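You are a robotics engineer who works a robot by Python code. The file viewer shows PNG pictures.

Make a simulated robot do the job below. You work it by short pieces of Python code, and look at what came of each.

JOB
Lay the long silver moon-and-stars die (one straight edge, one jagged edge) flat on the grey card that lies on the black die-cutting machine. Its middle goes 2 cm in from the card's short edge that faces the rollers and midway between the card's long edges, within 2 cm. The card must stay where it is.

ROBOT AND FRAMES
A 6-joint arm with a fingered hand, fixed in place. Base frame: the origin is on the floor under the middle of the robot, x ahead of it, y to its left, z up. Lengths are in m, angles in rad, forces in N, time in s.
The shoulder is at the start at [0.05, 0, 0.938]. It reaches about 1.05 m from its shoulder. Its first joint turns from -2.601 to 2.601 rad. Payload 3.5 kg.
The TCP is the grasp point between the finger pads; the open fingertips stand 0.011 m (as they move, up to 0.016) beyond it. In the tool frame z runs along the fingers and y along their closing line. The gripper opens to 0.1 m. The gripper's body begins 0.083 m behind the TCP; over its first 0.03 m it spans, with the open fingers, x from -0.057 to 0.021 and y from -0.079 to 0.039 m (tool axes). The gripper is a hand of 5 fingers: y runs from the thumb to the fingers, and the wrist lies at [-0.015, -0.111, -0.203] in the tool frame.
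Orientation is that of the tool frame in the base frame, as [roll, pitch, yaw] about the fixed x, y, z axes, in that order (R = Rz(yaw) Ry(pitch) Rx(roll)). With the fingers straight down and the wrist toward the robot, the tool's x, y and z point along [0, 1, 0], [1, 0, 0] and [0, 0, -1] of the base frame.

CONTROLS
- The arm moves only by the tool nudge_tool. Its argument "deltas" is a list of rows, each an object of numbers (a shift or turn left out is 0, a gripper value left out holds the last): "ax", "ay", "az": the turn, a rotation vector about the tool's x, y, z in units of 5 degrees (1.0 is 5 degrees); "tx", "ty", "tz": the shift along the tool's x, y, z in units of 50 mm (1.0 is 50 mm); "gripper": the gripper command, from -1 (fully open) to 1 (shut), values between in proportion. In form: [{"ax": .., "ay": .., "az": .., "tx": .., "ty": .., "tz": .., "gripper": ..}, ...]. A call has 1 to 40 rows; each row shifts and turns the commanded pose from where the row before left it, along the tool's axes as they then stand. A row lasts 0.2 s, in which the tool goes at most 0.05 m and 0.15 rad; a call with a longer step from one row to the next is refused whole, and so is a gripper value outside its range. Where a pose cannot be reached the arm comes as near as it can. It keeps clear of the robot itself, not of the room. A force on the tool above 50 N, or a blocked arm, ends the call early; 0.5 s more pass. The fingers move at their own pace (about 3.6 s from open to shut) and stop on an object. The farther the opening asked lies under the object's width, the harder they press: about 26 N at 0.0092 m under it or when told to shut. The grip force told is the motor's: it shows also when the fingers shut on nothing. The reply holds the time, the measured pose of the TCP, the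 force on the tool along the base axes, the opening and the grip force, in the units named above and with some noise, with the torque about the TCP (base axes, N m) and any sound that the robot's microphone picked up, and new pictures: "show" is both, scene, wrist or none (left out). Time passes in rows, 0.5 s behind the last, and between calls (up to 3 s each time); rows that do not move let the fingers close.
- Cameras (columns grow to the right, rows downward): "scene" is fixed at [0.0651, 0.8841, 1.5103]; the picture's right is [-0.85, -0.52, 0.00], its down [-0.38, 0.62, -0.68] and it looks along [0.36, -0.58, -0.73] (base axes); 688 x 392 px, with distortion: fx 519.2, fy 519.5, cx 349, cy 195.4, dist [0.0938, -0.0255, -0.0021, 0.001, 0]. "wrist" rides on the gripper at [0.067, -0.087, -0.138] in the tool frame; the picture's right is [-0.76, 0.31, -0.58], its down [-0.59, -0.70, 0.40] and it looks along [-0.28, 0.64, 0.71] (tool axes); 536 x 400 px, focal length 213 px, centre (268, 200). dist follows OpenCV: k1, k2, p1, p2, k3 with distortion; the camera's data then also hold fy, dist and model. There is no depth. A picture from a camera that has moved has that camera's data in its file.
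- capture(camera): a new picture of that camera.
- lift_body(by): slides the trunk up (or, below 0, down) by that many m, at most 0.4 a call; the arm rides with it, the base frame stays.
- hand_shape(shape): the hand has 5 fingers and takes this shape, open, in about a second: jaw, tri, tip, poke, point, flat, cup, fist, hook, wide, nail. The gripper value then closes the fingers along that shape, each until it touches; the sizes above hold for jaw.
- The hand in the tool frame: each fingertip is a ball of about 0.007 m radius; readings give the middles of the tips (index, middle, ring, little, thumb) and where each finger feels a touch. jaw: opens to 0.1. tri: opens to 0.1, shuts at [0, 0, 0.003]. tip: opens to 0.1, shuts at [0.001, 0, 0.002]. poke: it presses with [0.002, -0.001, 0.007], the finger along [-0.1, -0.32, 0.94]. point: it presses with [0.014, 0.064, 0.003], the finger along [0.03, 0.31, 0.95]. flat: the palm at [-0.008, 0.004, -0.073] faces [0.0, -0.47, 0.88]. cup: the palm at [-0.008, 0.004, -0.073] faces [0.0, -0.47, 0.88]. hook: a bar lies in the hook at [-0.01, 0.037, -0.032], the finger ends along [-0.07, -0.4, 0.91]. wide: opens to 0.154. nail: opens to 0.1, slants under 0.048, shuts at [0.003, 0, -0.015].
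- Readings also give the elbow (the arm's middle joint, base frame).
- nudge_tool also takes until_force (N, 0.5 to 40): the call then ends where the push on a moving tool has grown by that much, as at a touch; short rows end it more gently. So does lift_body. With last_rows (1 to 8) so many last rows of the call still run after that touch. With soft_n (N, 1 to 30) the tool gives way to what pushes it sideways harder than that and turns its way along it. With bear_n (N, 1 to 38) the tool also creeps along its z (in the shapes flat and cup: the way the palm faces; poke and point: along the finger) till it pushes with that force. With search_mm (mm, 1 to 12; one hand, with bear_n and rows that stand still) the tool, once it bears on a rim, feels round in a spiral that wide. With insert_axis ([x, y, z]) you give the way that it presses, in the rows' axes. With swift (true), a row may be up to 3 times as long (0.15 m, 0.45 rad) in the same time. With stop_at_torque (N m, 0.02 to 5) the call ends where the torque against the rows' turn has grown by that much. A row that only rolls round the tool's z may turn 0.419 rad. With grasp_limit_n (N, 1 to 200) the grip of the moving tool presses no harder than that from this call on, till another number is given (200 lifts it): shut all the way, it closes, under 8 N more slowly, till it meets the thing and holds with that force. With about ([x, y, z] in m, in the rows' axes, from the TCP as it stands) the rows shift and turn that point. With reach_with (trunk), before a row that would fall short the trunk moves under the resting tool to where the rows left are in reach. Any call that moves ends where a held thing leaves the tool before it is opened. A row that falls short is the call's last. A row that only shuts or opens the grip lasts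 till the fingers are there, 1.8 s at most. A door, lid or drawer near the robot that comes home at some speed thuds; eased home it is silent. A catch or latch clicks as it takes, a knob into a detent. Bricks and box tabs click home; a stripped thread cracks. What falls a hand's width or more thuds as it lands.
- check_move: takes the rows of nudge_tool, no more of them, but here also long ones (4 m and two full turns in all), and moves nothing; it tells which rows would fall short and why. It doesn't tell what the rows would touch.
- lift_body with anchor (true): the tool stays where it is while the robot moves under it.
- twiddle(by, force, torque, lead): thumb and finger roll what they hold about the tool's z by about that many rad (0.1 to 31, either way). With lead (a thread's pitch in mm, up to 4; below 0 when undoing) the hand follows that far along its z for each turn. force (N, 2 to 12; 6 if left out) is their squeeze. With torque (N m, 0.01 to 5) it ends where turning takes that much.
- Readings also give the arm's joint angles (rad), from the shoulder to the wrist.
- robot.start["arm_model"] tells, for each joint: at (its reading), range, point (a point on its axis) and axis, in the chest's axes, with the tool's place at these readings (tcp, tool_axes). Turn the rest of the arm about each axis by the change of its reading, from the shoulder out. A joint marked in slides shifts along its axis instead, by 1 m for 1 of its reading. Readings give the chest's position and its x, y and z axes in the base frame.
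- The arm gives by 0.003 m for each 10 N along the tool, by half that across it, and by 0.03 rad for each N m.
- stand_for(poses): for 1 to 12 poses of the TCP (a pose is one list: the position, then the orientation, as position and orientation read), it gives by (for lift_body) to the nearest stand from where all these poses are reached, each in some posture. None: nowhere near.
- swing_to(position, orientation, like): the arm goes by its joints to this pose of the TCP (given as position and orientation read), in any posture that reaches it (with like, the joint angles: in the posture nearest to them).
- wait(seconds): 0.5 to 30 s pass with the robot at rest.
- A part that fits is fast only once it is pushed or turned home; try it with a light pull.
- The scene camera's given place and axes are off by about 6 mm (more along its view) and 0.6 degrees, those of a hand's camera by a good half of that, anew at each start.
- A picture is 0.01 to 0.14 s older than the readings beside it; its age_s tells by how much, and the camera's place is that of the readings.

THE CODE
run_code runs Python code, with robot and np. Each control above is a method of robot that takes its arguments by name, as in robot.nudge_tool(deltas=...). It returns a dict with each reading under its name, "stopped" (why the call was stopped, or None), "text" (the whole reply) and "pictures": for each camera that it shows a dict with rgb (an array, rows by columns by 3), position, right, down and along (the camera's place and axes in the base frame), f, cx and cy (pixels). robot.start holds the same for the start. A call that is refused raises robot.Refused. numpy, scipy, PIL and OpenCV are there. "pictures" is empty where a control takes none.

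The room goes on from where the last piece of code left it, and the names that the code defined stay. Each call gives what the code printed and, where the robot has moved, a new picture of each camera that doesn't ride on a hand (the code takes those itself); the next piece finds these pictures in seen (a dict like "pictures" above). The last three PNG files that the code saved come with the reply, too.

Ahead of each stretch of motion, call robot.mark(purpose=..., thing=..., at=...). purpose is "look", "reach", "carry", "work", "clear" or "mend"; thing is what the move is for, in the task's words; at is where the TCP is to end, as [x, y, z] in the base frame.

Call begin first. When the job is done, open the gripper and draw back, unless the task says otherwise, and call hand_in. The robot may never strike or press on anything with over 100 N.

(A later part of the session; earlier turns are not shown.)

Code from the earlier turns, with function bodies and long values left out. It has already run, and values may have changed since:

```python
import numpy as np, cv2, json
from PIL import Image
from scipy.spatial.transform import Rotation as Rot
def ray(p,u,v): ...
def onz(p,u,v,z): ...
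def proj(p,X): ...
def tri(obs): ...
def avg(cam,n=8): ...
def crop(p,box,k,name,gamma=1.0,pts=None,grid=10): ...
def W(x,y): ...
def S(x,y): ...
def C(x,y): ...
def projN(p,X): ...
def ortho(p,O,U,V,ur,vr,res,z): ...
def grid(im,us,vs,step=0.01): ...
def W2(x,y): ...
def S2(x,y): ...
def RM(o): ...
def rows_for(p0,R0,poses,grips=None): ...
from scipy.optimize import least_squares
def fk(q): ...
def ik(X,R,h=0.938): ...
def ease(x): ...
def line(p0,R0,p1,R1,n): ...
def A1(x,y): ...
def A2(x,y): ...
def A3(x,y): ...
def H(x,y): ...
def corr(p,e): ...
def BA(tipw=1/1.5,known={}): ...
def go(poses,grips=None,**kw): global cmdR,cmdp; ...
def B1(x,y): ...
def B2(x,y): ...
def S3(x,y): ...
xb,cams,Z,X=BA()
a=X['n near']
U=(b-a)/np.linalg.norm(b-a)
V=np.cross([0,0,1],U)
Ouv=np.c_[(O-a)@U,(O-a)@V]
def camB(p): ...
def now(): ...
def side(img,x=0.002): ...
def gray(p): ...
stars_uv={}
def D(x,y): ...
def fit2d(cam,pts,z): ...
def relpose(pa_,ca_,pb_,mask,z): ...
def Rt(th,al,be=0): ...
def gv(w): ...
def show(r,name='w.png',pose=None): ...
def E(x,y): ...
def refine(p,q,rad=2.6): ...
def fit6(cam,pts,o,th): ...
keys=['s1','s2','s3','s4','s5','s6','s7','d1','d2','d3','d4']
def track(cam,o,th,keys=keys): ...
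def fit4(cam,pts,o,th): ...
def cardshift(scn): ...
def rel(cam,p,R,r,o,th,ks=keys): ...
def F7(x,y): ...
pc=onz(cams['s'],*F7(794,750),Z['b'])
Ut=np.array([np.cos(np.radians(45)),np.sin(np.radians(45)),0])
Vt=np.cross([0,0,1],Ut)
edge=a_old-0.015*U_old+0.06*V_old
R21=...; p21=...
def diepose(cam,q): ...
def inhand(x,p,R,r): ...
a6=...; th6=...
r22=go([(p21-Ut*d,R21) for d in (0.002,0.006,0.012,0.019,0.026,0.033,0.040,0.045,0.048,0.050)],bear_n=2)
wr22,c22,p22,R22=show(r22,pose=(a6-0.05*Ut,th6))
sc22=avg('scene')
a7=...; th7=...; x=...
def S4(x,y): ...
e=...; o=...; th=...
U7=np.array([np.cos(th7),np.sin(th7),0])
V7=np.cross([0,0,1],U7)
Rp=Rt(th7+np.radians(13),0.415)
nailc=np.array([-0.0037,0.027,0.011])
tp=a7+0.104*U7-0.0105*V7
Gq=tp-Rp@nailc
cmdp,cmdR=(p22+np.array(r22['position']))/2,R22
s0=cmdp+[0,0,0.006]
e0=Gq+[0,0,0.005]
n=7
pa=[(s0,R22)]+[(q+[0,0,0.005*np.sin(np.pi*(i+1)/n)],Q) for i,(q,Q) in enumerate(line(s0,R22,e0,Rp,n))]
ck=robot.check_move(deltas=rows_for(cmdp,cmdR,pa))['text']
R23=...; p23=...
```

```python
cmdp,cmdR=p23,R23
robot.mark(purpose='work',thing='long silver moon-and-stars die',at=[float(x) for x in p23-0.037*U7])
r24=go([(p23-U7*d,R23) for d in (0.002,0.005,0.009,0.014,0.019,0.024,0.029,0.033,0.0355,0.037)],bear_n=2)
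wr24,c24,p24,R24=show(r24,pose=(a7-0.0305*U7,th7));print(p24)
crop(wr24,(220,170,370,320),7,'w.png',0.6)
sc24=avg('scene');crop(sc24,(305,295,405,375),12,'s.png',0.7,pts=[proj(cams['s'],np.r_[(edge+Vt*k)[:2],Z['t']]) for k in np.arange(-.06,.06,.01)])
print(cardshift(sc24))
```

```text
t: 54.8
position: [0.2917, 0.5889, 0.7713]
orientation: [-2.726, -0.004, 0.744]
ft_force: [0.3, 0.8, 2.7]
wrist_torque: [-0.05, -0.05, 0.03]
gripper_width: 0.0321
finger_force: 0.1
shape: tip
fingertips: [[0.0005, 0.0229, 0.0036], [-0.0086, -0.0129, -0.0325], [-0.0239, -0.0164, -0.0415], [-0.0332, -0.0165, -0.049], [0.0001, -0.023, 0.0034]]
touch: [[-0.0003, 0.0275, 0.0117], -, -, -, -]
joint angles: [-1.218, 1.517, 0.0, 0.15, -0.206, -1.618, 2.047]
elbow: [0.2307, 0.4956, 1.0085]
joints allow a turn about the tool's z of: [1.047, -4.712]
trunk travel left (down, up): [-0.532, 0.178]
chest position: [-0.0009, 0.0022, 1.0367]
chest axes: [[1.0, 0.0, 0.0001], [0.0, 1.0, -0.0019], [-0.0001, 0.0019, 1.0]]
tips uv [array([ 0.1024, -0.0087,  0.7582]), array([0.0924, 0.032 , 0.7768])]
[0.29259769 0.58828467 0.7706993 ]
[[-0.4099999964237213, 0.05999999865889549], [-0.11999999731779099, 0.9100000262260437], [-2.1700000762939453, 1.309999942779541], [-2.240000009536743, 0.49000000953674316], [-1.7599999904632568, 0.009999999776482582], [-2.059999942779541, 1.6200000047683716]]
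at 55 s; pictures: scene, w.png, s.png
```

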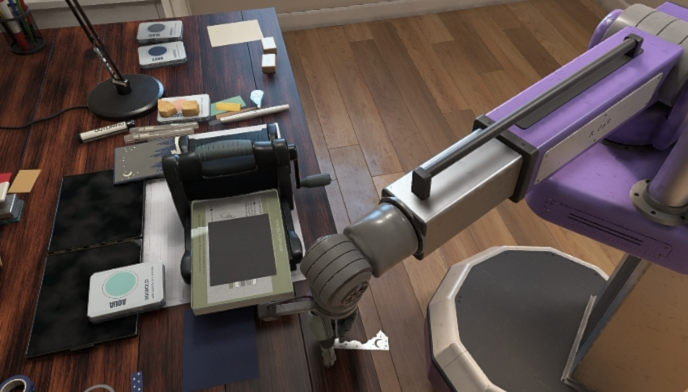

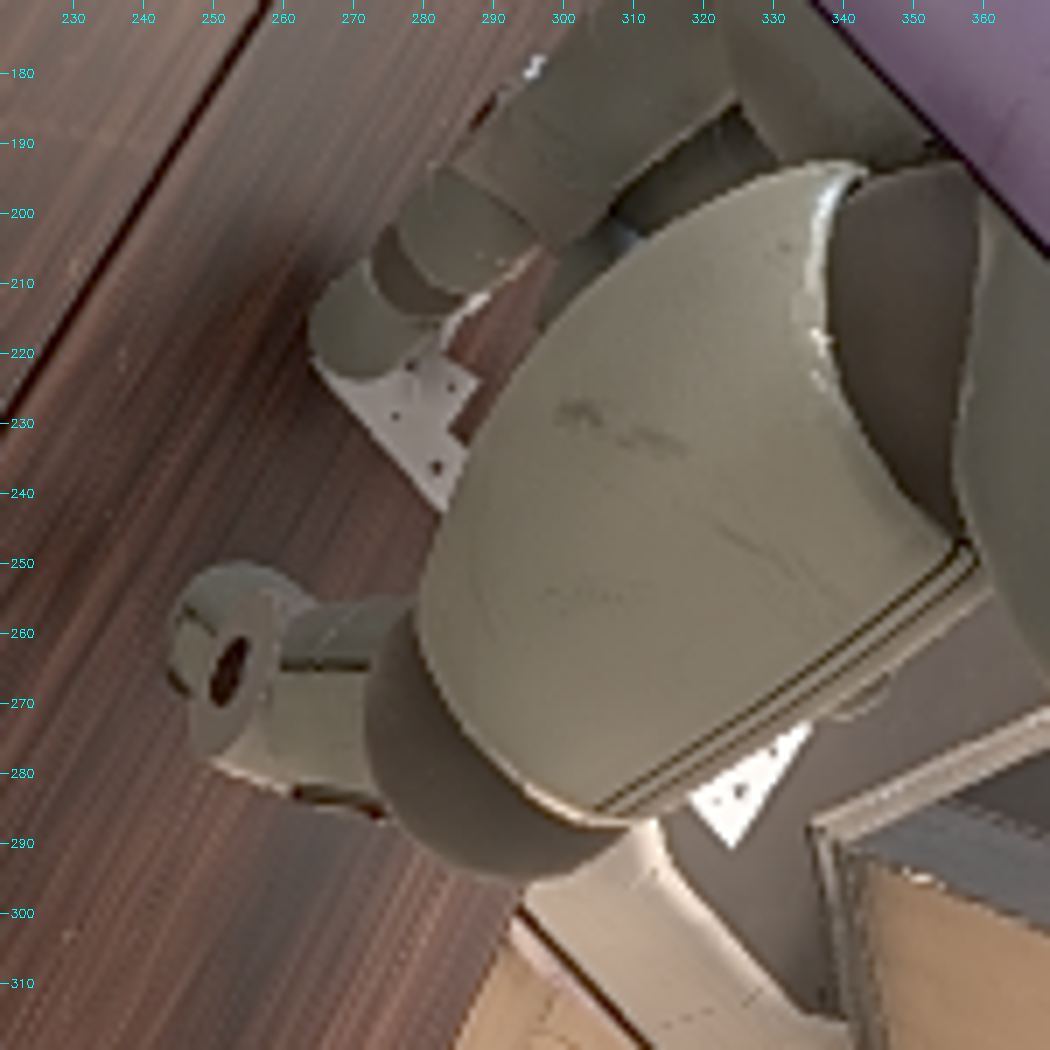

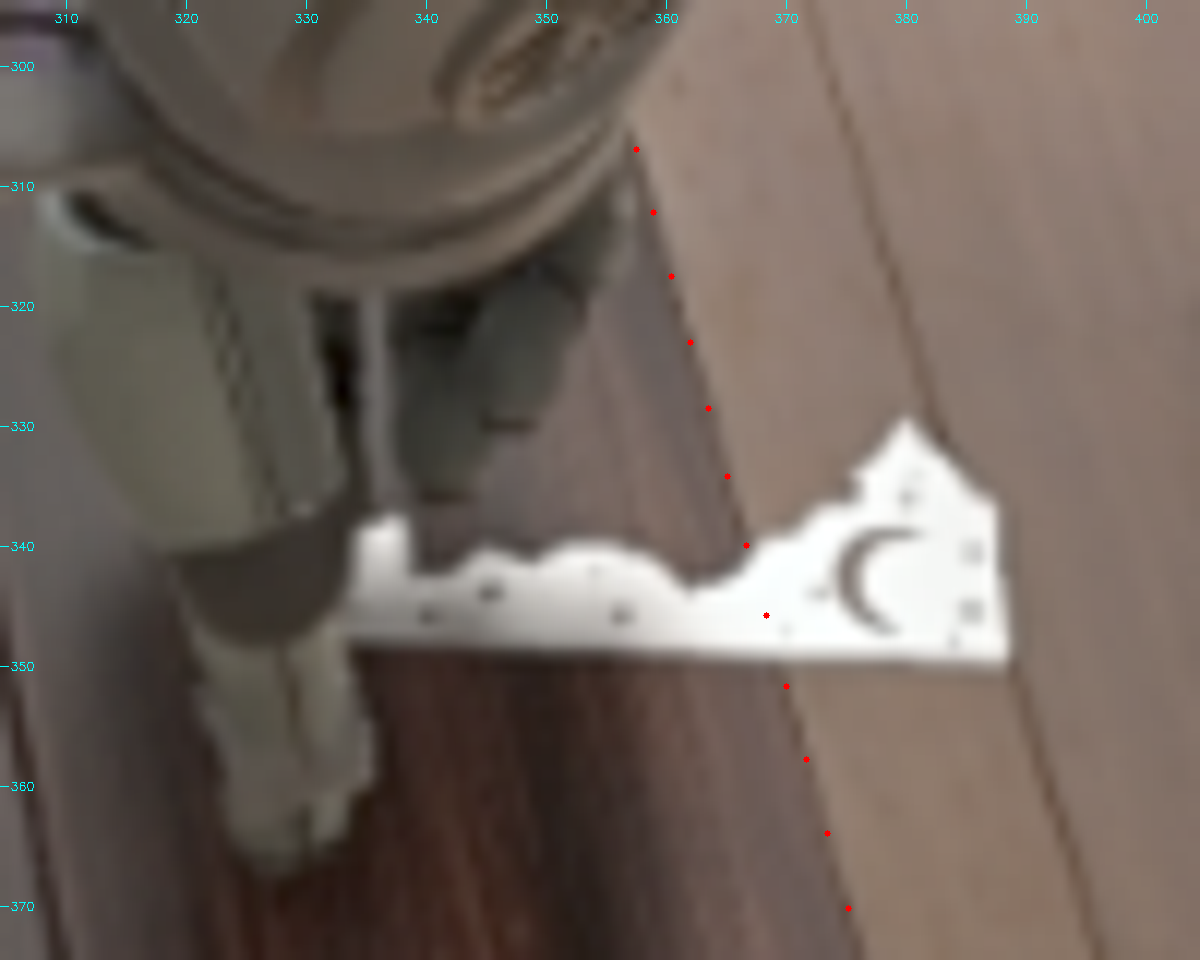

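```python
def S5(x,y): return (305+x/12-.5,295+y/12-.5)
a8,th8,e=fit2d(cams['s'],dict(near=S5(1011,663),peak=S5(907,414),s11=S5(971,609),s10=S5(973,552),s9=S5(908,496),s5=S5(429,615),s6=S5(490,592),s7=S5(621,615)),Z['d']);print(a8,np.degrees(th8),e,(a8-edge)@Ut)
a8=a8+[-0.0005,0.0003,0]
U8=np.array([np.cos(th8),np.sin(th8),0]);V8=np.cross([0,0,1],U8)
Rk=Rt(th8+np.radians(13),0.0)
pin=a8+0.0225*U8-0.0095*V8;Gk=pin-Rk@np.array([0.0002,-0.0003,0.0036]);print(Gk,ik(Gk,Rk,1.037),ik(Gk+[0,0,.07],Rk,1.037))
cmdp,cmdR=(p24+np.array(r24['position']))/2,R24
s0=cmdp+[0,0,0.005]+0.002*U8;e0=Gk+[0,0,0.014]
n=8
pa=[(s0,R24)]+[(q+[0,0,0.007*np.sin(np.pi*(i+1)/n)],Q) for i,(q,Q) in enumerate(line(s0,R24,e0,Rk,n))]
print([round(min((q+Q@np.array(r24['fingertips'][i]))[2] for i in (0,4)),4) for q,Q in pa])
ck=robot.check_move(deltas=rows_for(cmdp,cmdR,pa+[(Gk,Rk)]))['text'];print(ck)
if ck.startswith('every row'):
    robot.mark(purpose='reach',thing='long silver moon-and-stars die',at=[float(x) for x in Gk])
    r25=go(pa)
    wr25,c25,p25,R25=show(r25,pose=(a8,th8));print(p25)
```

```text
[0.21501563 0.52973611 0.75155315] 29.969603330122773 0.0005389643754911966 -0.028498666519452338
[0.23881094 0.53269018 0.75515315] (array([-1.405,  1.441,  0.   ,  0.139, -0.518, -1.835,  2.189]), np.float64(0.0)) (array([-1.405,  1.554, -0.   ,  0.134, -0.537, -1.933,  2.129]), np.float64(0.0))
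[np.float64(0.7635), np.float64(0.7662), np.float64(0.7687), np.float64(0.7704), np.float64(0.7713), np.float64(0.7712), np.float64(0.7701), np.float64(0.7681), np.float64(0.7656)]
every row is in reach
fingertips at the last pose, as now bent (base frame): [[0.254, 0.515, 0.751], [0.223, 0.535, 0.787], [0.21, 0.528, 0.796], [0.203, 0.521, 0.804], [0.222, 0.549, 0.752]]
t: 56.9
position: [0.2375, 0.5304, 0.7693]
orientation: [-3.139, 0.002, 0.745]
ft_force: [-0.9, 1.1, -1.0]
wrist_torque: [-0.01, 0.02, 0.01]
gripper_width: 0.027
finger_force: 0.0
shape: tip
fingertips: [[0.0006, 0.0215, 0.0045], [-0.0086, -0.0129, -0.0325], [-0.0239, -0.0164, -0.0415], [-0.0332, -0.0165, -0.049], [0.0001, -0.023, 0.0034]]
joint angles: [-1.403, 1.468, 0.0, 0.133, -0.517, -1.857, 2.18]
elbow: [0.1341, 0.5027, 0.9815]
joints allow a turn about the tool's z of: [0.349, -1.222]
trunk travel left (down, up): [-0.532, 0.178]
chest position: [-0.0011, 0.0024, 1.0367]
chest axes: [[1.0, 0.0, 0.0003], [0.0, 1.0, -0.0021], [-0.0003, 0.0021, 1.0]]
tips uv [array([ 0.0255, -0.0298,  0.7669]), array([0.0152, 0.0135, 0.7681])]
[0.23647126 0.53239597 0.77144069]
at 57 s; pictures: scene, w.png
```

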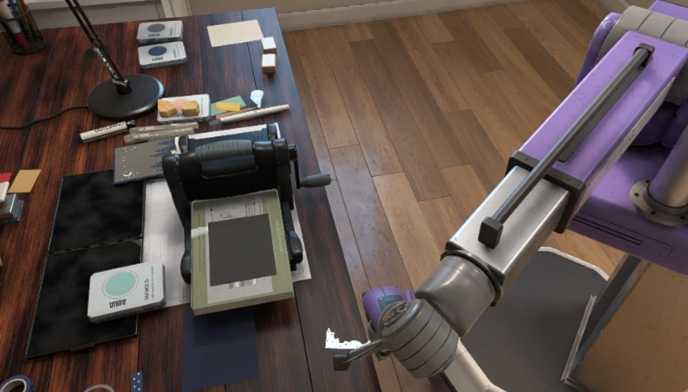

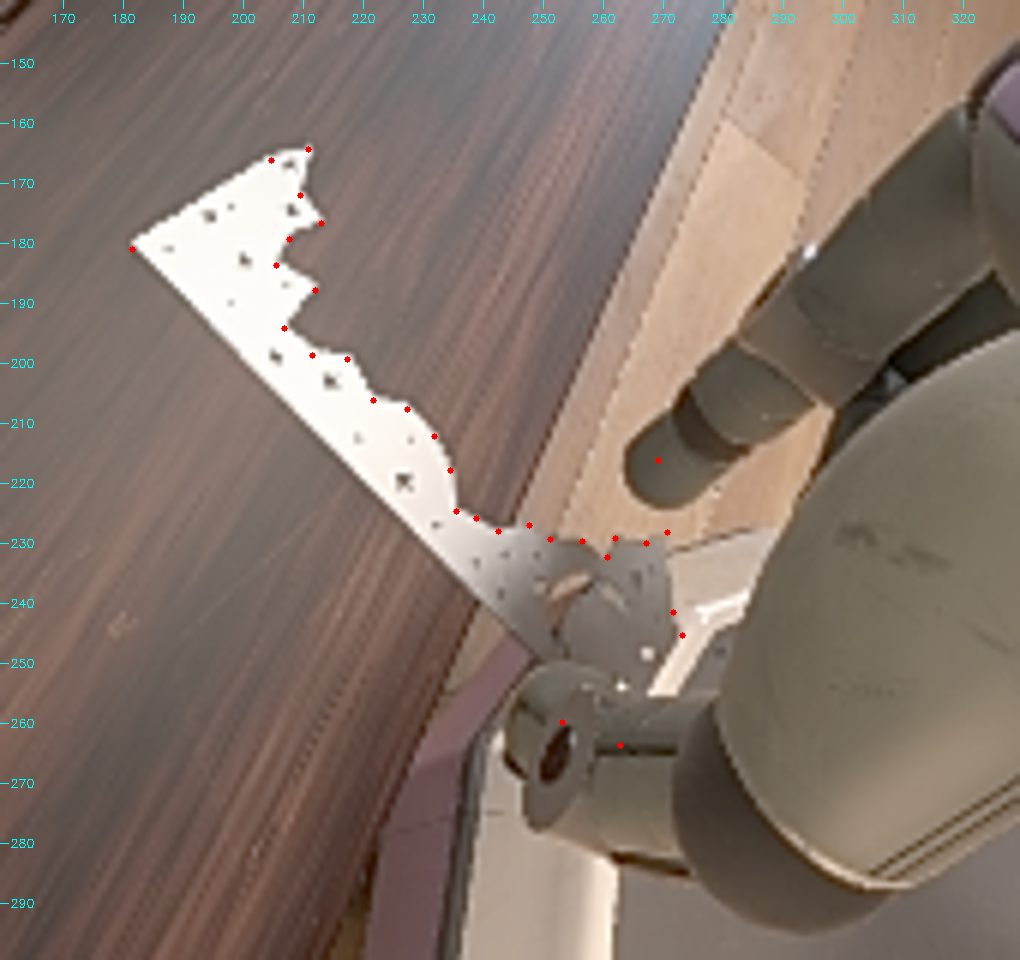

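```python
o,th,x=diepose(c25,dict(s1=E(289,164),s2=E(292,210),s3=E(210,216),s4=E(245,260),s5=E(276,357),s6=E(331,381),s7=E(404,482),d1=E(169,249),d2=E(231,303),d3=E(358,438),d4=E(411,440)))
inhand(x,p25,R25,r25)
a9=(x[:3]+o)/2;th9=x[3];U9=np.array([np.cos(th9),np.sin(th9),0]);V9=np.cross([0,0,1],U9)
print([(onz(c25,*E(*q),a9[2]-.001)-a9)@Ut for q in ((480,610),(520,510),(400,800))])
Rk=Rt(th9+np.radians(14),0.0)
pin=a9+0.0222*U9-0.0097*V9;Gk=pin-Rk@np.array([0.0002,-0.0007,0.004]);print(Gk-p25)
print('tip depth',[((Gk+Rk@np.array(r25['fingertips'][i]))-a9)@Ut for i in (0,4)])
cmdp,cmdR=p25,R25
dz=p25[2]-Gk[2]
pa=[(Gk+[0,0,dz*0.8]+0.4*np.r_[(p25-Gk)[:2],0],Rk)]+[(Gk+[0,0,dz*k],Rk) for k in (.6,.4,.2,.07,0)]
r26=go(pa,until_force=2.5)
wr26,c26,p26,R26=show(r26,pose=(a9,th9));print(p26,Gk)
rel(c26,p26,R26,r26,a9,th9,keys[:7])
```

```text
flat [0.2153 0.53   0.7516] 29.73 0.00232 | z free [0.2138 0.5318 0.7552 0.5211] 1.68 | 6dof [0.2154 0.5287 0.7488] [-1.3 -3.6 31.8] 0.96
   tip 0 [ 25.3 -31.5  11.7]
   tip 4 [14.9 11.7 12.9]
[np.float64(0.02807841646658651), np.float64(0.028381447530964832), np.float64(0.02808989416879865)]
[ 0.00250592  0.00047001 -0.01407832]
tip depth [np.float64(0.018852348469964177), np.float64(0.019240071845330716)]
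t: 58.4
position: [0.2401, 0.532, 0.7547]
orientation: [-3.14, 0.002, 0.762]
ft_force: [-1.0, 0.1, -0.5]
wrist_torque: [-0.04, -0.01, -0.01]
gripper_width: 0.027
finger_force: 0.0
shape: tip
fingertips: [[0.0006, 0.0215, 0.0045], [-0.0086, -0.0129, -0.0325], [-0.0239, -0.0164, -0.0415], [-0.0332, -0.0165, -0.049], [0.0001, -0.023, 0.0034]]
joint angles: [-1.4, 1.443, 0.0, 0.134, -0.52, -1.826, 2.173]
elbow: [0.1382, 0.5036, 0.9707]
joints allow a turn about the tool's z of: [0.349, -1.222]
trunk travel left (down, up): [-0.532, 0.178]
chest position: [-0.0011, 0.0023, 1.0367]
chest axes: [[1.0, 0.0, 0.0003], [0.0, 1.0, -0.0021], [-0.0003, 0.0021, 1.0]]
tips uv [array([ 0.0288, -0.0319,  0.7515]), array([0.0177, 0.0112, 0.7527])]
[0.24011813 0.53266697 0.75602414] [0.23897718 0.53286597 0.75736238]
die [0.2137 0.531  0.7543 0.5239] 1.85
   tip 0 [ 29.4 -32.5  -2.9]
   tip 4 [18.4 10.6 -1.7]
at 58 s; pictures: scene, w.png
```

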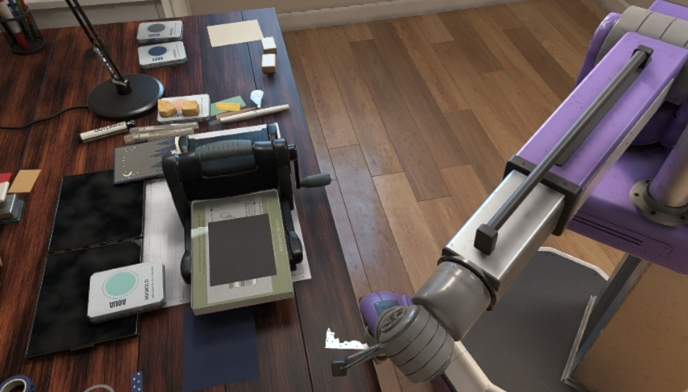

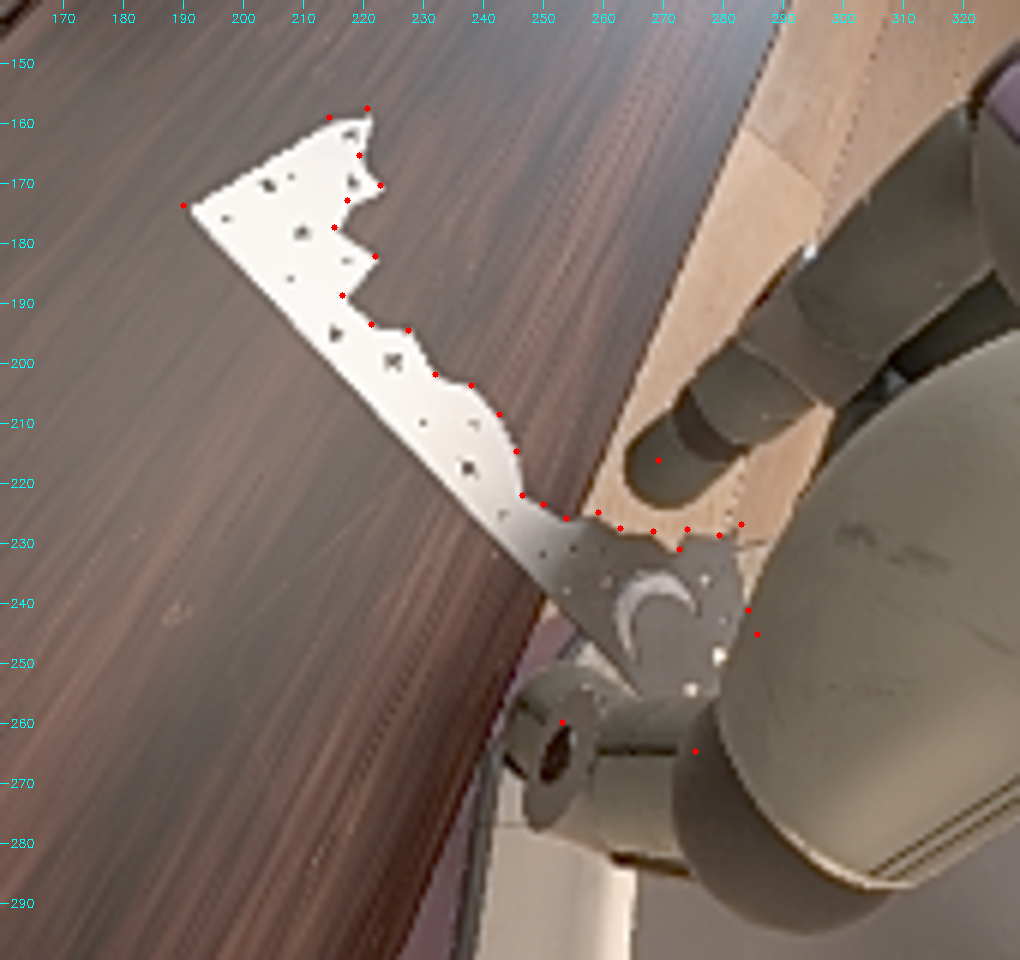

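```python
q=dict(s1=E(350,135),s2=E(353,182),s3=E(268,186),s4=E(302,232),s5=E(335,334),s6=E(393,361),s7=E(468,468),d1=E(226,218),d2=E(290,279),d3=E(423,423),d4=E(474,424),far=E(188,208),s8=E(607,582),s9=E(705,580),s10=E(719,656),s11=E(692,689),peak=E(741,531))
o,th,e=fit2d(c26,q,Z['d']);x,e4=fit4(c26,q,o,th);print(o,th,e,x,e4);inhand(x,p26,R26,r26)
inhand(np.r_[o,th],p26,R26,r26)
x26=x
for nm,px in (('index',E(666,466)),('thumb',E(562,720))):
    w_=onz(c26,*px,x[2]+0.0005)-x[:3];print(nm,Rot.from_euler('z',-x[3]).apply(w_).round(4))
```

```text
[0.21446731 0.53009899 0.75155315] 0.5143906338384472 0.0005542437411919232 [0.21453545 0.52999077 0.75138773 0.51436583] 0.661405238296112
   tip 0 [ 29.4 -30.9   0.1]
   tip 4 [18.  12.1  1.3]
   tip 0 [ 29.4 -31.1  -0.1]
   tip 4 [18.  11.9  1.1]
index [ 0.0281 -0.0308  0.0005]
thumb [0.018  0.0114 0.0005]
at 58 s; pictures: none, as the robot has not moved
```

```python
cmdp,cmdR=p26,R26
tg=p26-0.0013*U9+0.0002*V9
r27=go([(tg,R26),(tg,R26),(tg,R26),(tg,R26)],[None,1.0,None,None],grasp_limit_n=7)
wr27,c27,p27,R27=show(r27,pose=(x26[:3],x26[3]));print(p27)
```

```text
t: 60.1
position: [0.2398, 0.5322, 0.755]
orientation: [-3.14, 0.002, 0.762]
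ft_force: [0.2, -0.7, 0.4]
mean force: [0.03, 0.14, -0.46]
wrist_torque: [0.0, 0.03, 0.01]
gripper_width: 0.0182
finger_force: 0.0
shape: tip
fingertips: [[0.0019, 0.0094, 0.0015], [-0.0086, -0.0129, -0.0325], [-0.0239, -0.0164, -0.0415], [-0.0332, -0.0165, -0.049], [0.0001, -0.0136, 0.0037]]
joint angles: [-1.401, 1.443, 0.0, 0.134, -0.52, -1.827, 2.173]
elbow: [0.1356, 0.5043, 0.9699]
joints allow a turn about the tool's z of: [0.349, -1.222]
trunk travel left (down, up): [-0.532, 0.178]
chest position: [-0.0011, 0.0023, 1.0367]
chest axes: [[1.0, 0.0, 0.0003], [0.0, 1.0, -0.0021], [-0.0003, 0.0021, 1.0]]
tips uv [array([ 0.0279, -0.0181,  0.7538]), array([0.0205, 0.0038, 0.7516])]
[0.23982809 0.53343761 0.7553151 ]
at 60 s; pictures: scene, w.png
```

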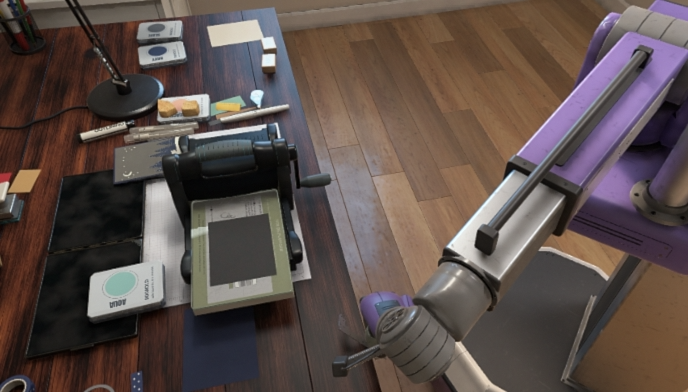

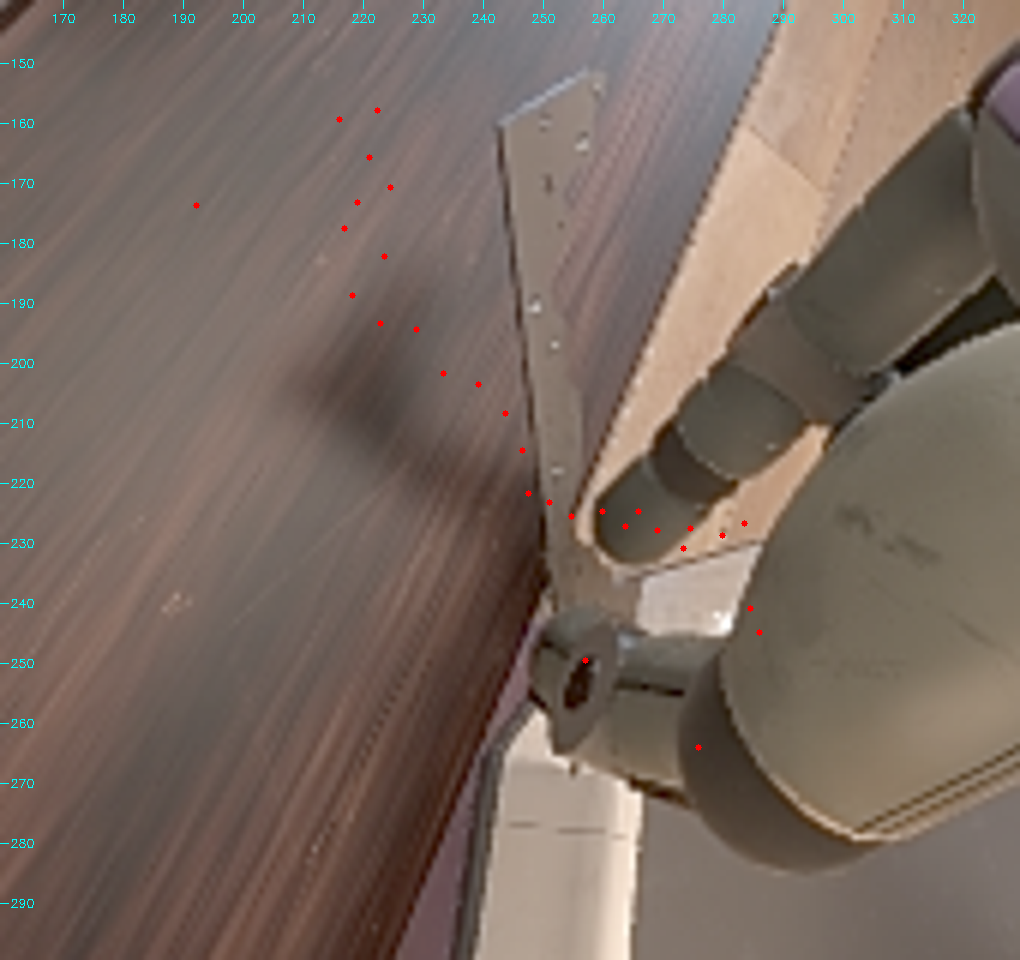

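```python
wr28=avg('wrist');sc28=avg('scene');c28=corr(wr28,xb[6:12]);p28,R28=now()
crop(wr28,(215,140,315,290),7,'w.png',0.8)
crop(sc28,(310,280,410,380),10,'s.png',0.7)
Image.fromarray(wr28['rgb']).resize((536*2,400*2),Image.LANCZOS).save('wrist.png')
print(np.abs(wr28['rgb'].astype(int)-wr27['rgb'])[140:290,215:315].max())
```

```text
3
at 60 s; pictures: w.png, s.png, wrist.png
```

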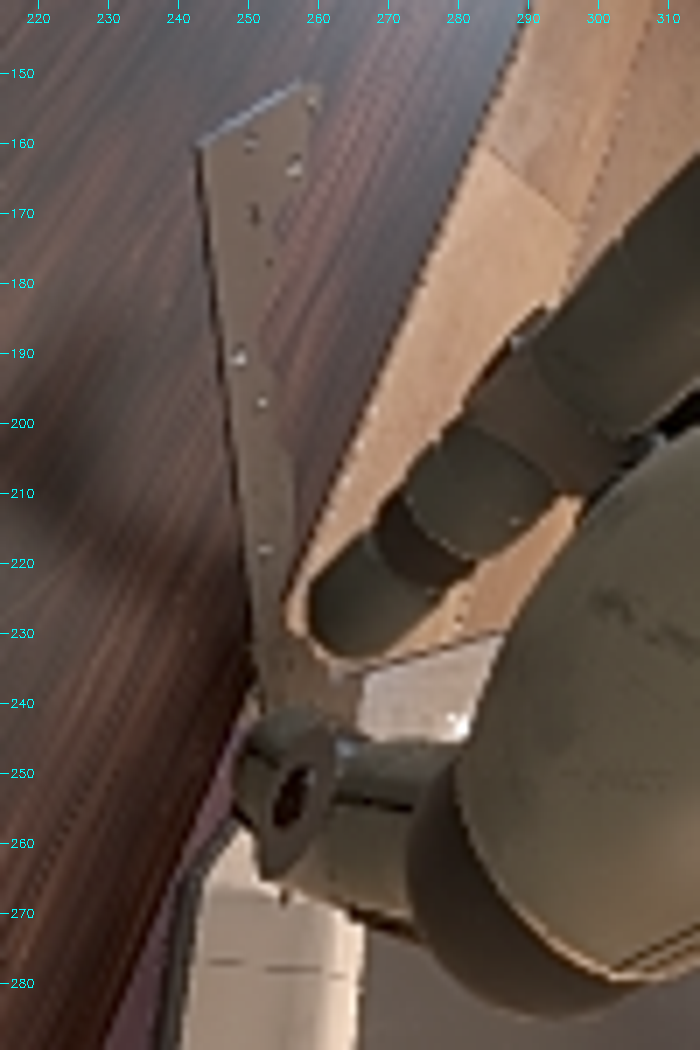

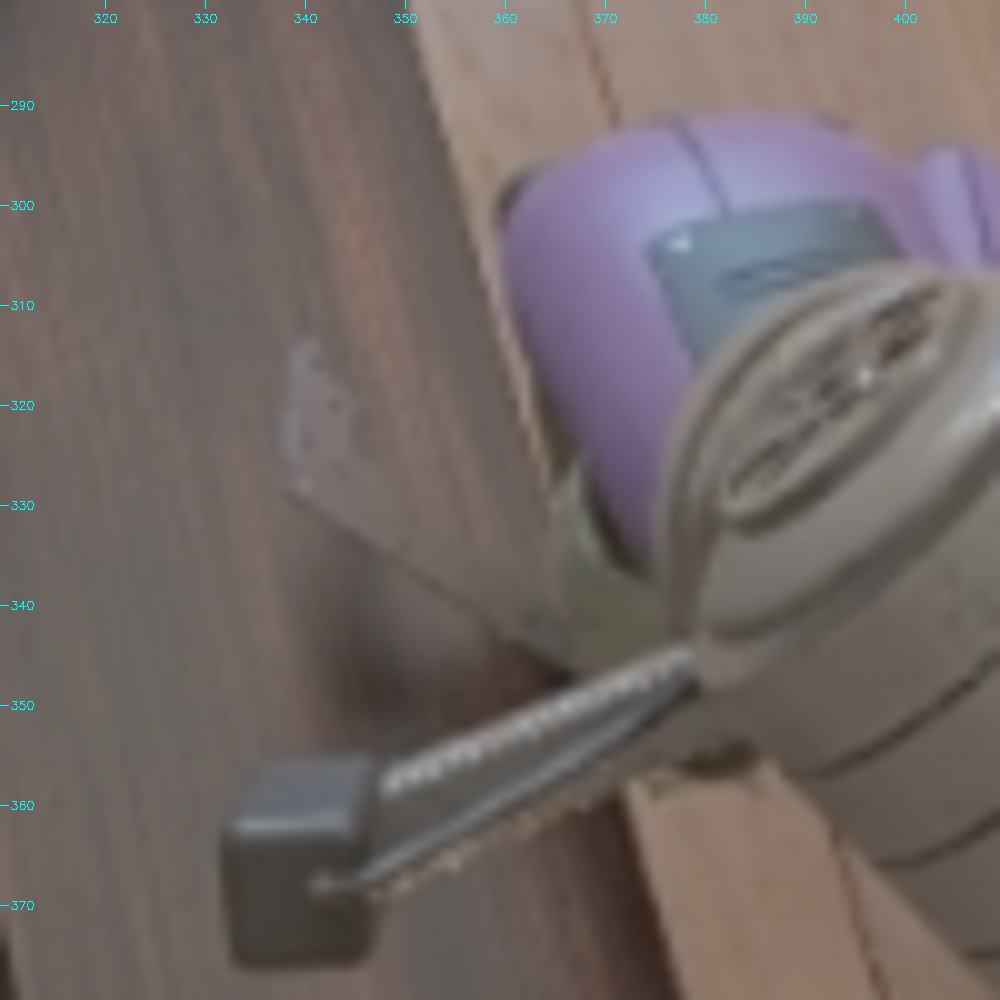

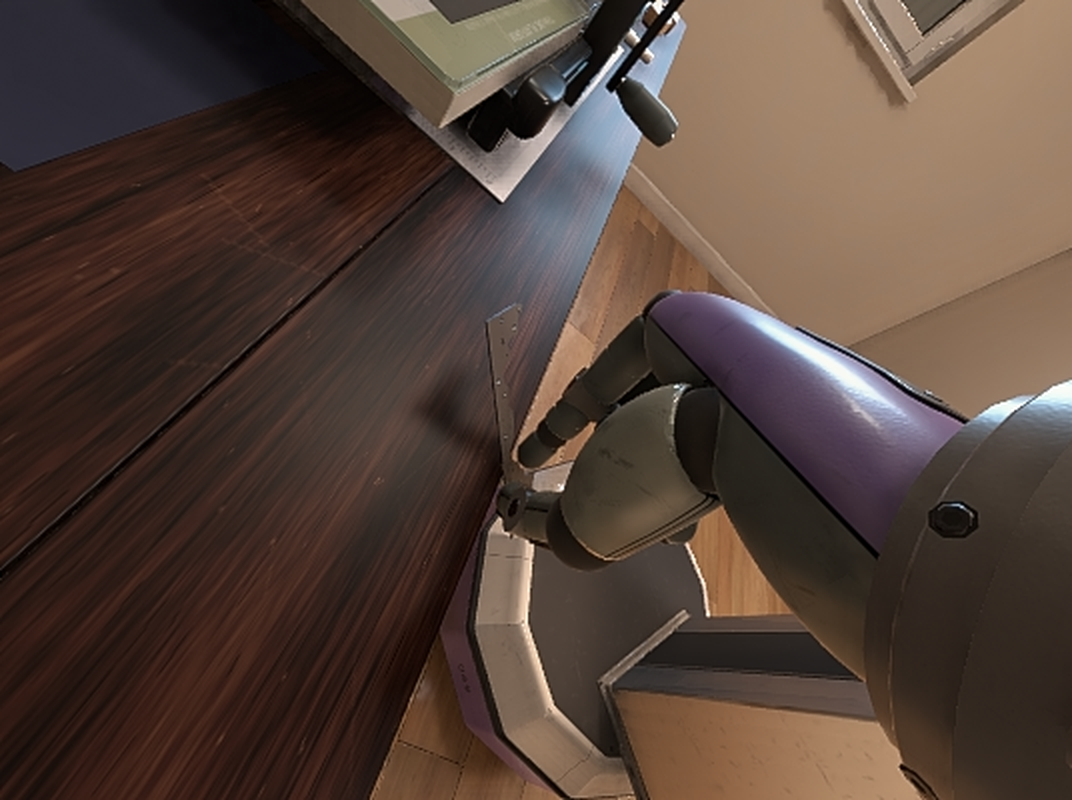

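```python
def K1(x,y): return (215+x/7-.5,140+y/7-.5)
def K2(x,y): return (310+x/10-.5,280+y/10-.5)
xx=onz(cams['w2'],*B1(252,197),Z['d']);stars_uv['d0']=np.array([(xx-a)@U,(xx-a)@V]);stars_uv['sh']=np.array([.0974,-.0275])
qw=dict(far=K1(202,152),sh=K1(303,82),s1=K1(312,101),s2=K1(293,170),d0=K1(250,144),s4=K1(255,213),s5=K1(239,359),s6=K1(262,402),s7=K1(264,549))
qs=dict(far=K2(286,490),tip=K2(313,338),s2=K2(335,405))
def res6(x,cw,qw,qs,ws=1):
    Rx=Rot.from_euler('xyz',x[3:])
    out=[(projN(cw,x[:3]+Rx.apply([np.r_[stars_uv[k],0] for k in qw]))-list(qw.values())).ravel()]
    if qs: out.append(ws*(projN(cams['s'],x[:3]+Rx.apply([np.r_[stars_uv[k],0] for k in qs]))-list(qs.values())).ravel())
    return np.concatenate(out)
rr=least_squares(res6,np.r_[0.225,0.535,0.73,0,-0.7,0.5],args=(c28,qw,qs),x_scale=[1e-3]*3+[1e-2]*3)
x28=rr.x;print(x28[:3].round(4),np.degrees(x28[3:]).round(1),rr.fun.round(1))
Rx=Rot.from_euler('xyz',x28[3:]).as_matrix()
for i in (0,4): print('tip',i,(1000*Rx.T@(p28+R28@np.array(r27['fingertips'][i])-x28[:3])).round(1))
for k in (-.02,-.01,0,.01,.02): print('edge',(1000*Rx.T@(np.r_[(edge+Vt*k)[:2],Z['t']]-x28[:3])).round(1))
O3=x28[:3]+np.c_[Ouv,np.zeros(len(Ouv))]@Rx.T
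crop(wr28,(215,140,315,290),7,'w.png',0.8,pts=list(projN(c28,O3))+[proj(c28,p28+R28@np.array(r27['fingertips'][i])) for i in (0,4)])
crop(wr28,(235,205,295,275),15,'w2.png',0.7)
print([robot.capture(camera='wrist')['pictures']['wrist']['age_s'] for i in range(3)],{k:v for k,v in robot.capture(camera='wrist').items() if k!='pictures'})
```

```text
[0.2167 0.5336 0.7274] [ 17.5 -39.5  19.3] [-0.5  0.  -0.3  0.4 -0.6  0.4  0.1 -0.5  2.  -0.7 -0.4  0.6 -0.  -0.4
 -0.3  0.4  0.2  0.2  0.   0.3 -0.7 -0.6 -0.  -0. ]
tip 0 [ 37.9 -14.    7.5]
tip 4 [27.9  6.9  6.6]
edge [ 46.8 -31.1   0.8]
edge [ 43.5 -21.6   0.7]
edge [ 40.1 -12.2   0.6]
edge [36.8 -2.8  0.5]
edge [33.4  6.6  0.5]
[0.02, 0.02, 0.02] {'stopped': None, 'text': 'taken', 'taken': ''}
at 60 s; pictures: w.png, w2.png
```

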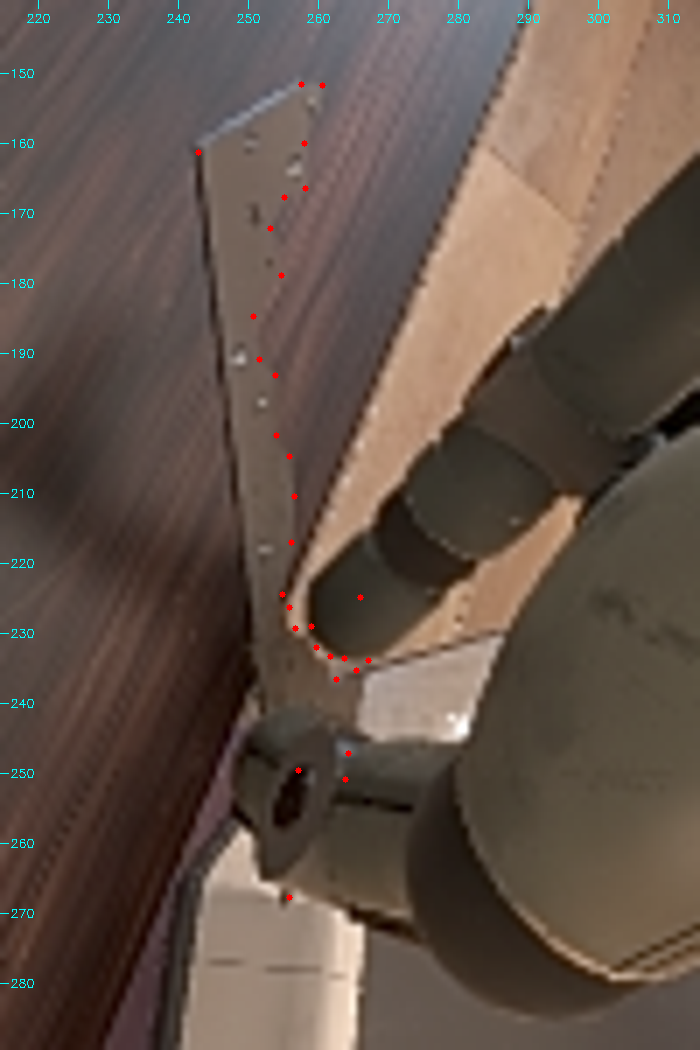

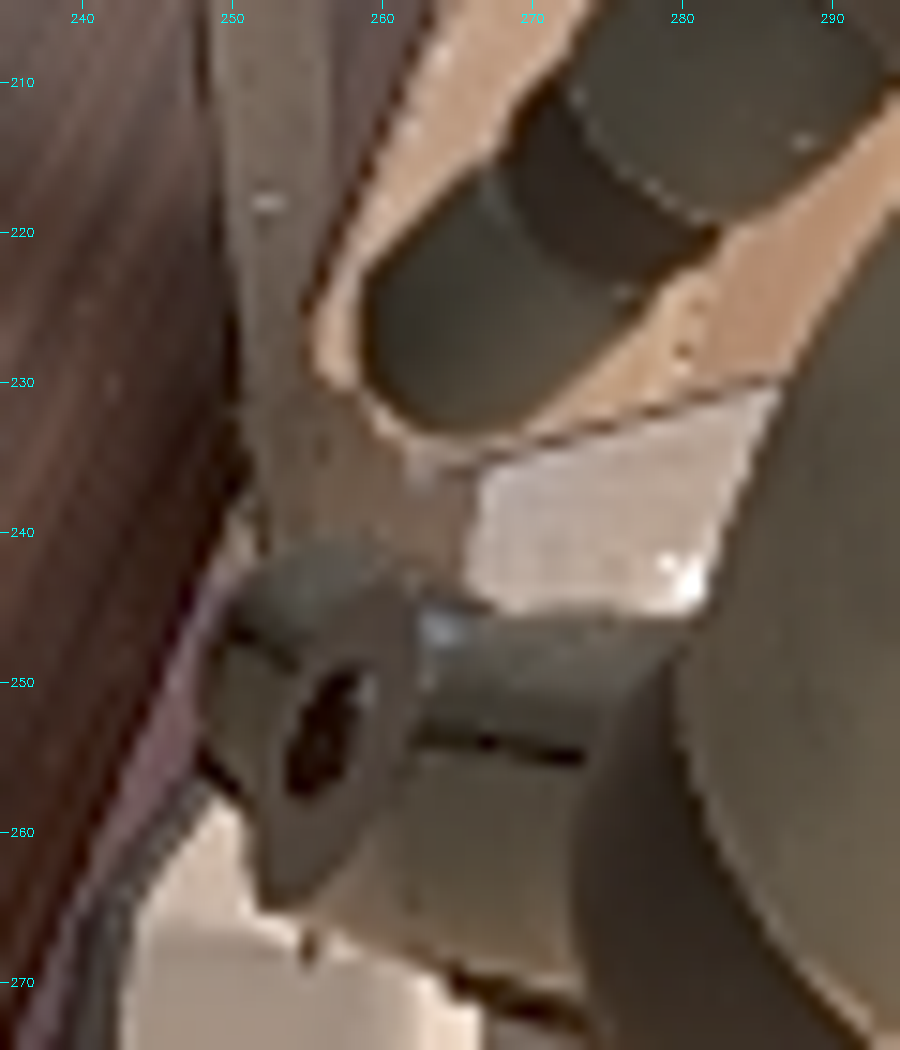

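```python
r29=robot.wait(seconds=0.5);print(r29['text'])
wr29=avg('wrist');sc29=avg('scene');c29=corr(wr29,xb[6:12]);p29,R29=now()
crop(wr29,(180,140,350,320),6,'w.png',0.7)
Image.fromarray(sc29['rgb']).resize((688*2,392*2),Image.LANCZOS).save('scene.png')
Image.fromarray(wr29['rgb']).resize((536*2,400*2),Image.LANCZOS).save('wrist.png')
```

```text
t: 60.6
position: [0.2398, 0.5322, 0.755]
orientation: [-3.14, 0.002, 0.762]
ft_force: [-0.1, -0.3, 0.6]
mean force: [-0.52, -0.16, 0.05]
wrist_torque: [-0.01, 0.0, -0.01]
gripper_width: 0.0048
finger_force: 0.1
shape: tip
fingertips: [[0.0011, 0.0108, 0.0025], [-0.0094, -0.0107, -0.0326], [-0.0235, -0.0173, -0.0395], [-0.0332, -0.0165, -0.049], [0.0, -0.0084, 0.0041]]
joint angles: [-1.401, 1.443, 0.0, 0.134, -0.52, -1.827, 2.173]
elbow: [0.1356, 0.5043, 0.9699]
trunk travel left (down, up): [-0.532, 0.178]
chest position: [-0.0011, 0.0023, 1.0367]
chest axes: [[1.0, 0.0, 0.0003], [0.0, 1.0, -0.0021], [-0.0003, 0.0021, 1.0]]
at 62 s; pictures: scene, w.png, scene.png, wrist.png
```

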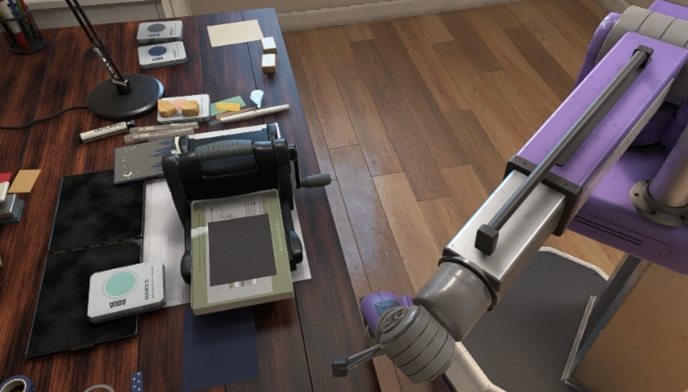

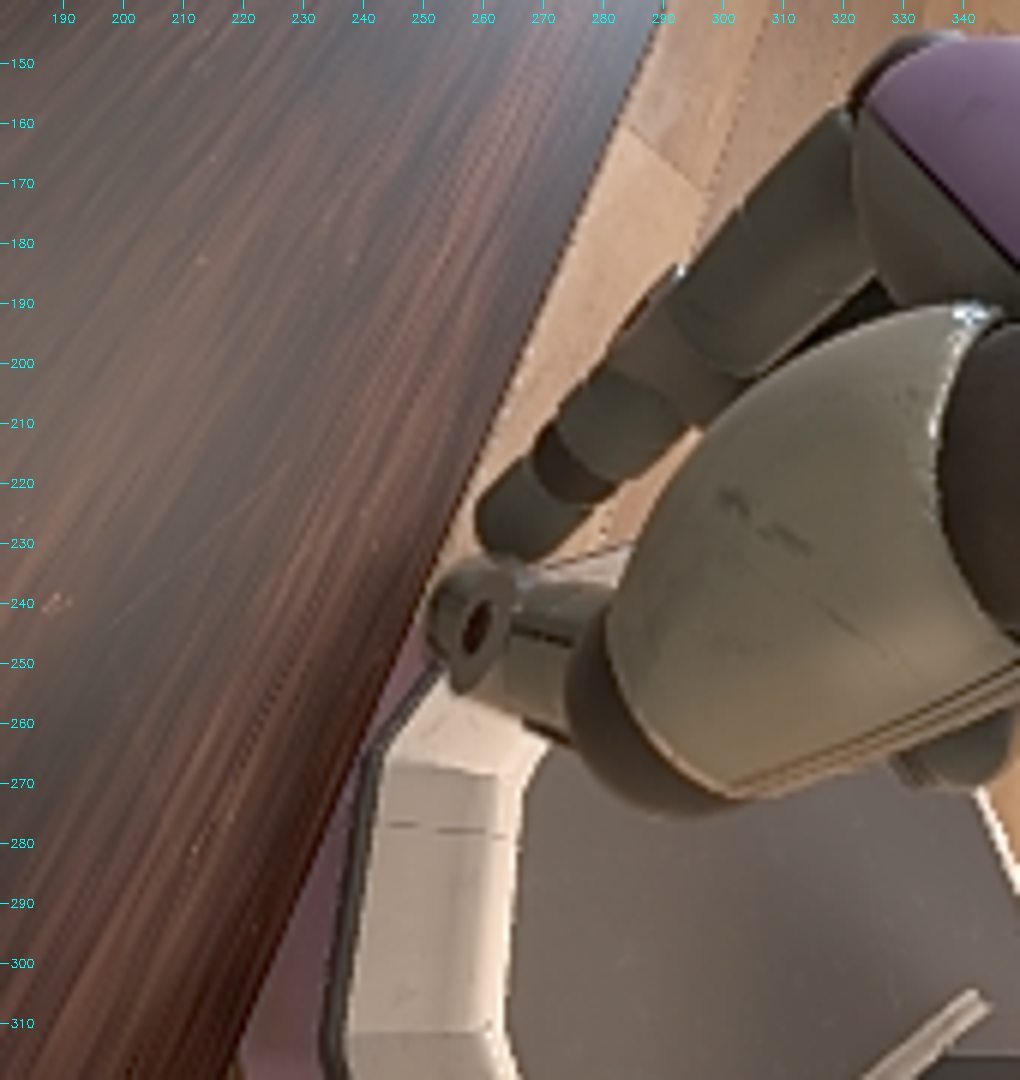

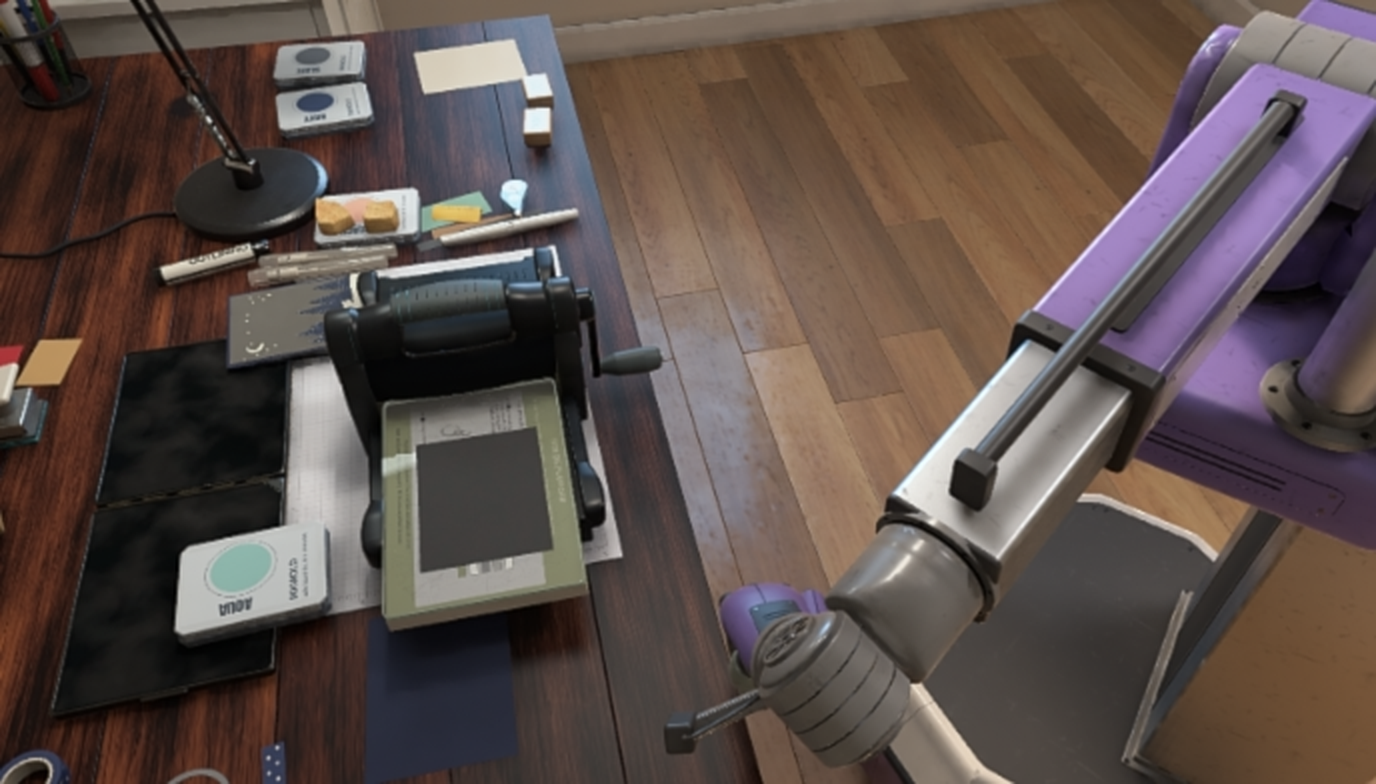

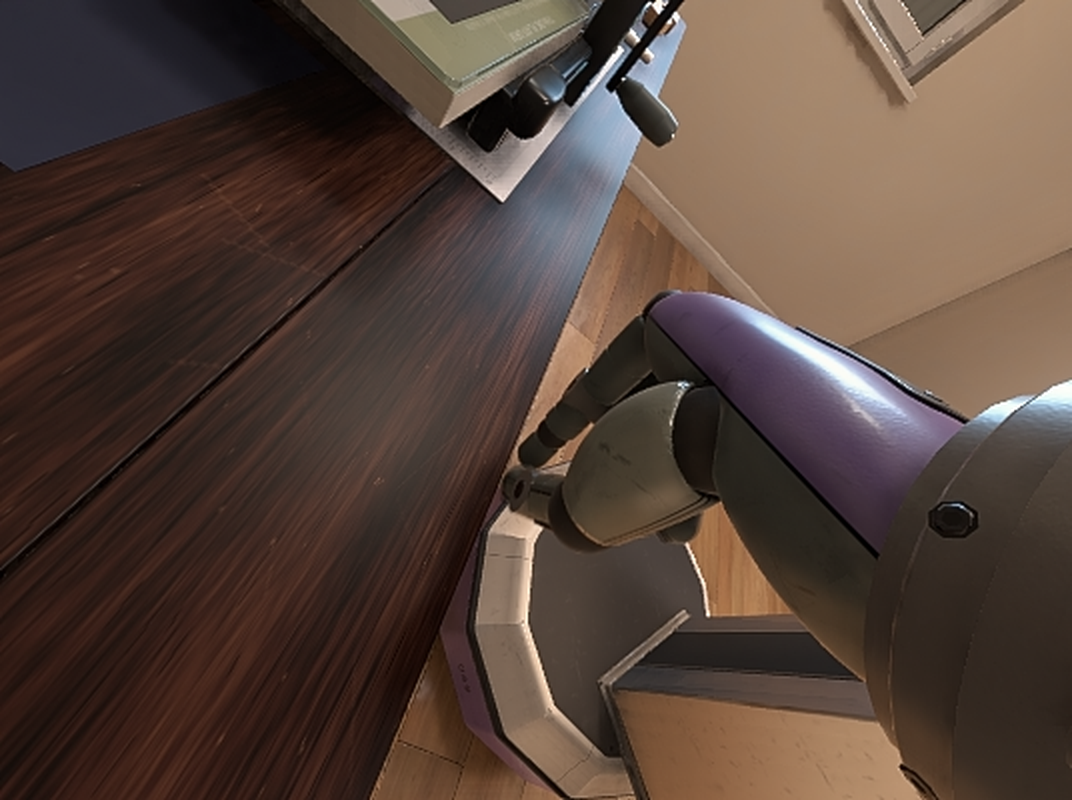

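```python
wr30=avg('wrist');sc30=avg('scene');c30=corr(wr30,xb[6:12]);p30,R30=now()
crop(wr30,(190,150,450,400),4,'w.png',0.7)
crop(sc30,(300,150,688,392),3,'s.png',0.8)
d=np.abs(wr30['rgb'].astype(int)-wr28['rgb']).max(2);d2=np.abs(sc30['rgb'].astype(int)-sc28['rgb']).max(2)
Image.fromarray(np.hstack([np.clip(d[:392]*6,0,255),np.clip(d2*6,0,255)]).astype(np.uint8)).save('o.png')
for q in ([.24,.53,0],[.1,.4,0],[.4,.7,0],[.3,.4,0],[.1,.6,0]): print(q,proj(c30,q).round(),proj(cams['s'],q).round())
```

```text
[0.24, 0.53, 0] [138. 296.] [365. 483.]
[0.1, 0.4, 0] [187. 321.] [436. 468.]
[0.4, 0.7, 0] [ 63. 265.] [275. 512.]
[0.3, 0.4, 0] [174. 267.] [370. 425.]
[0.1, 0.6, 0] [120. 353.] [401. 548.]
at 62 s; pictures: w.png, s.png, o.png
```

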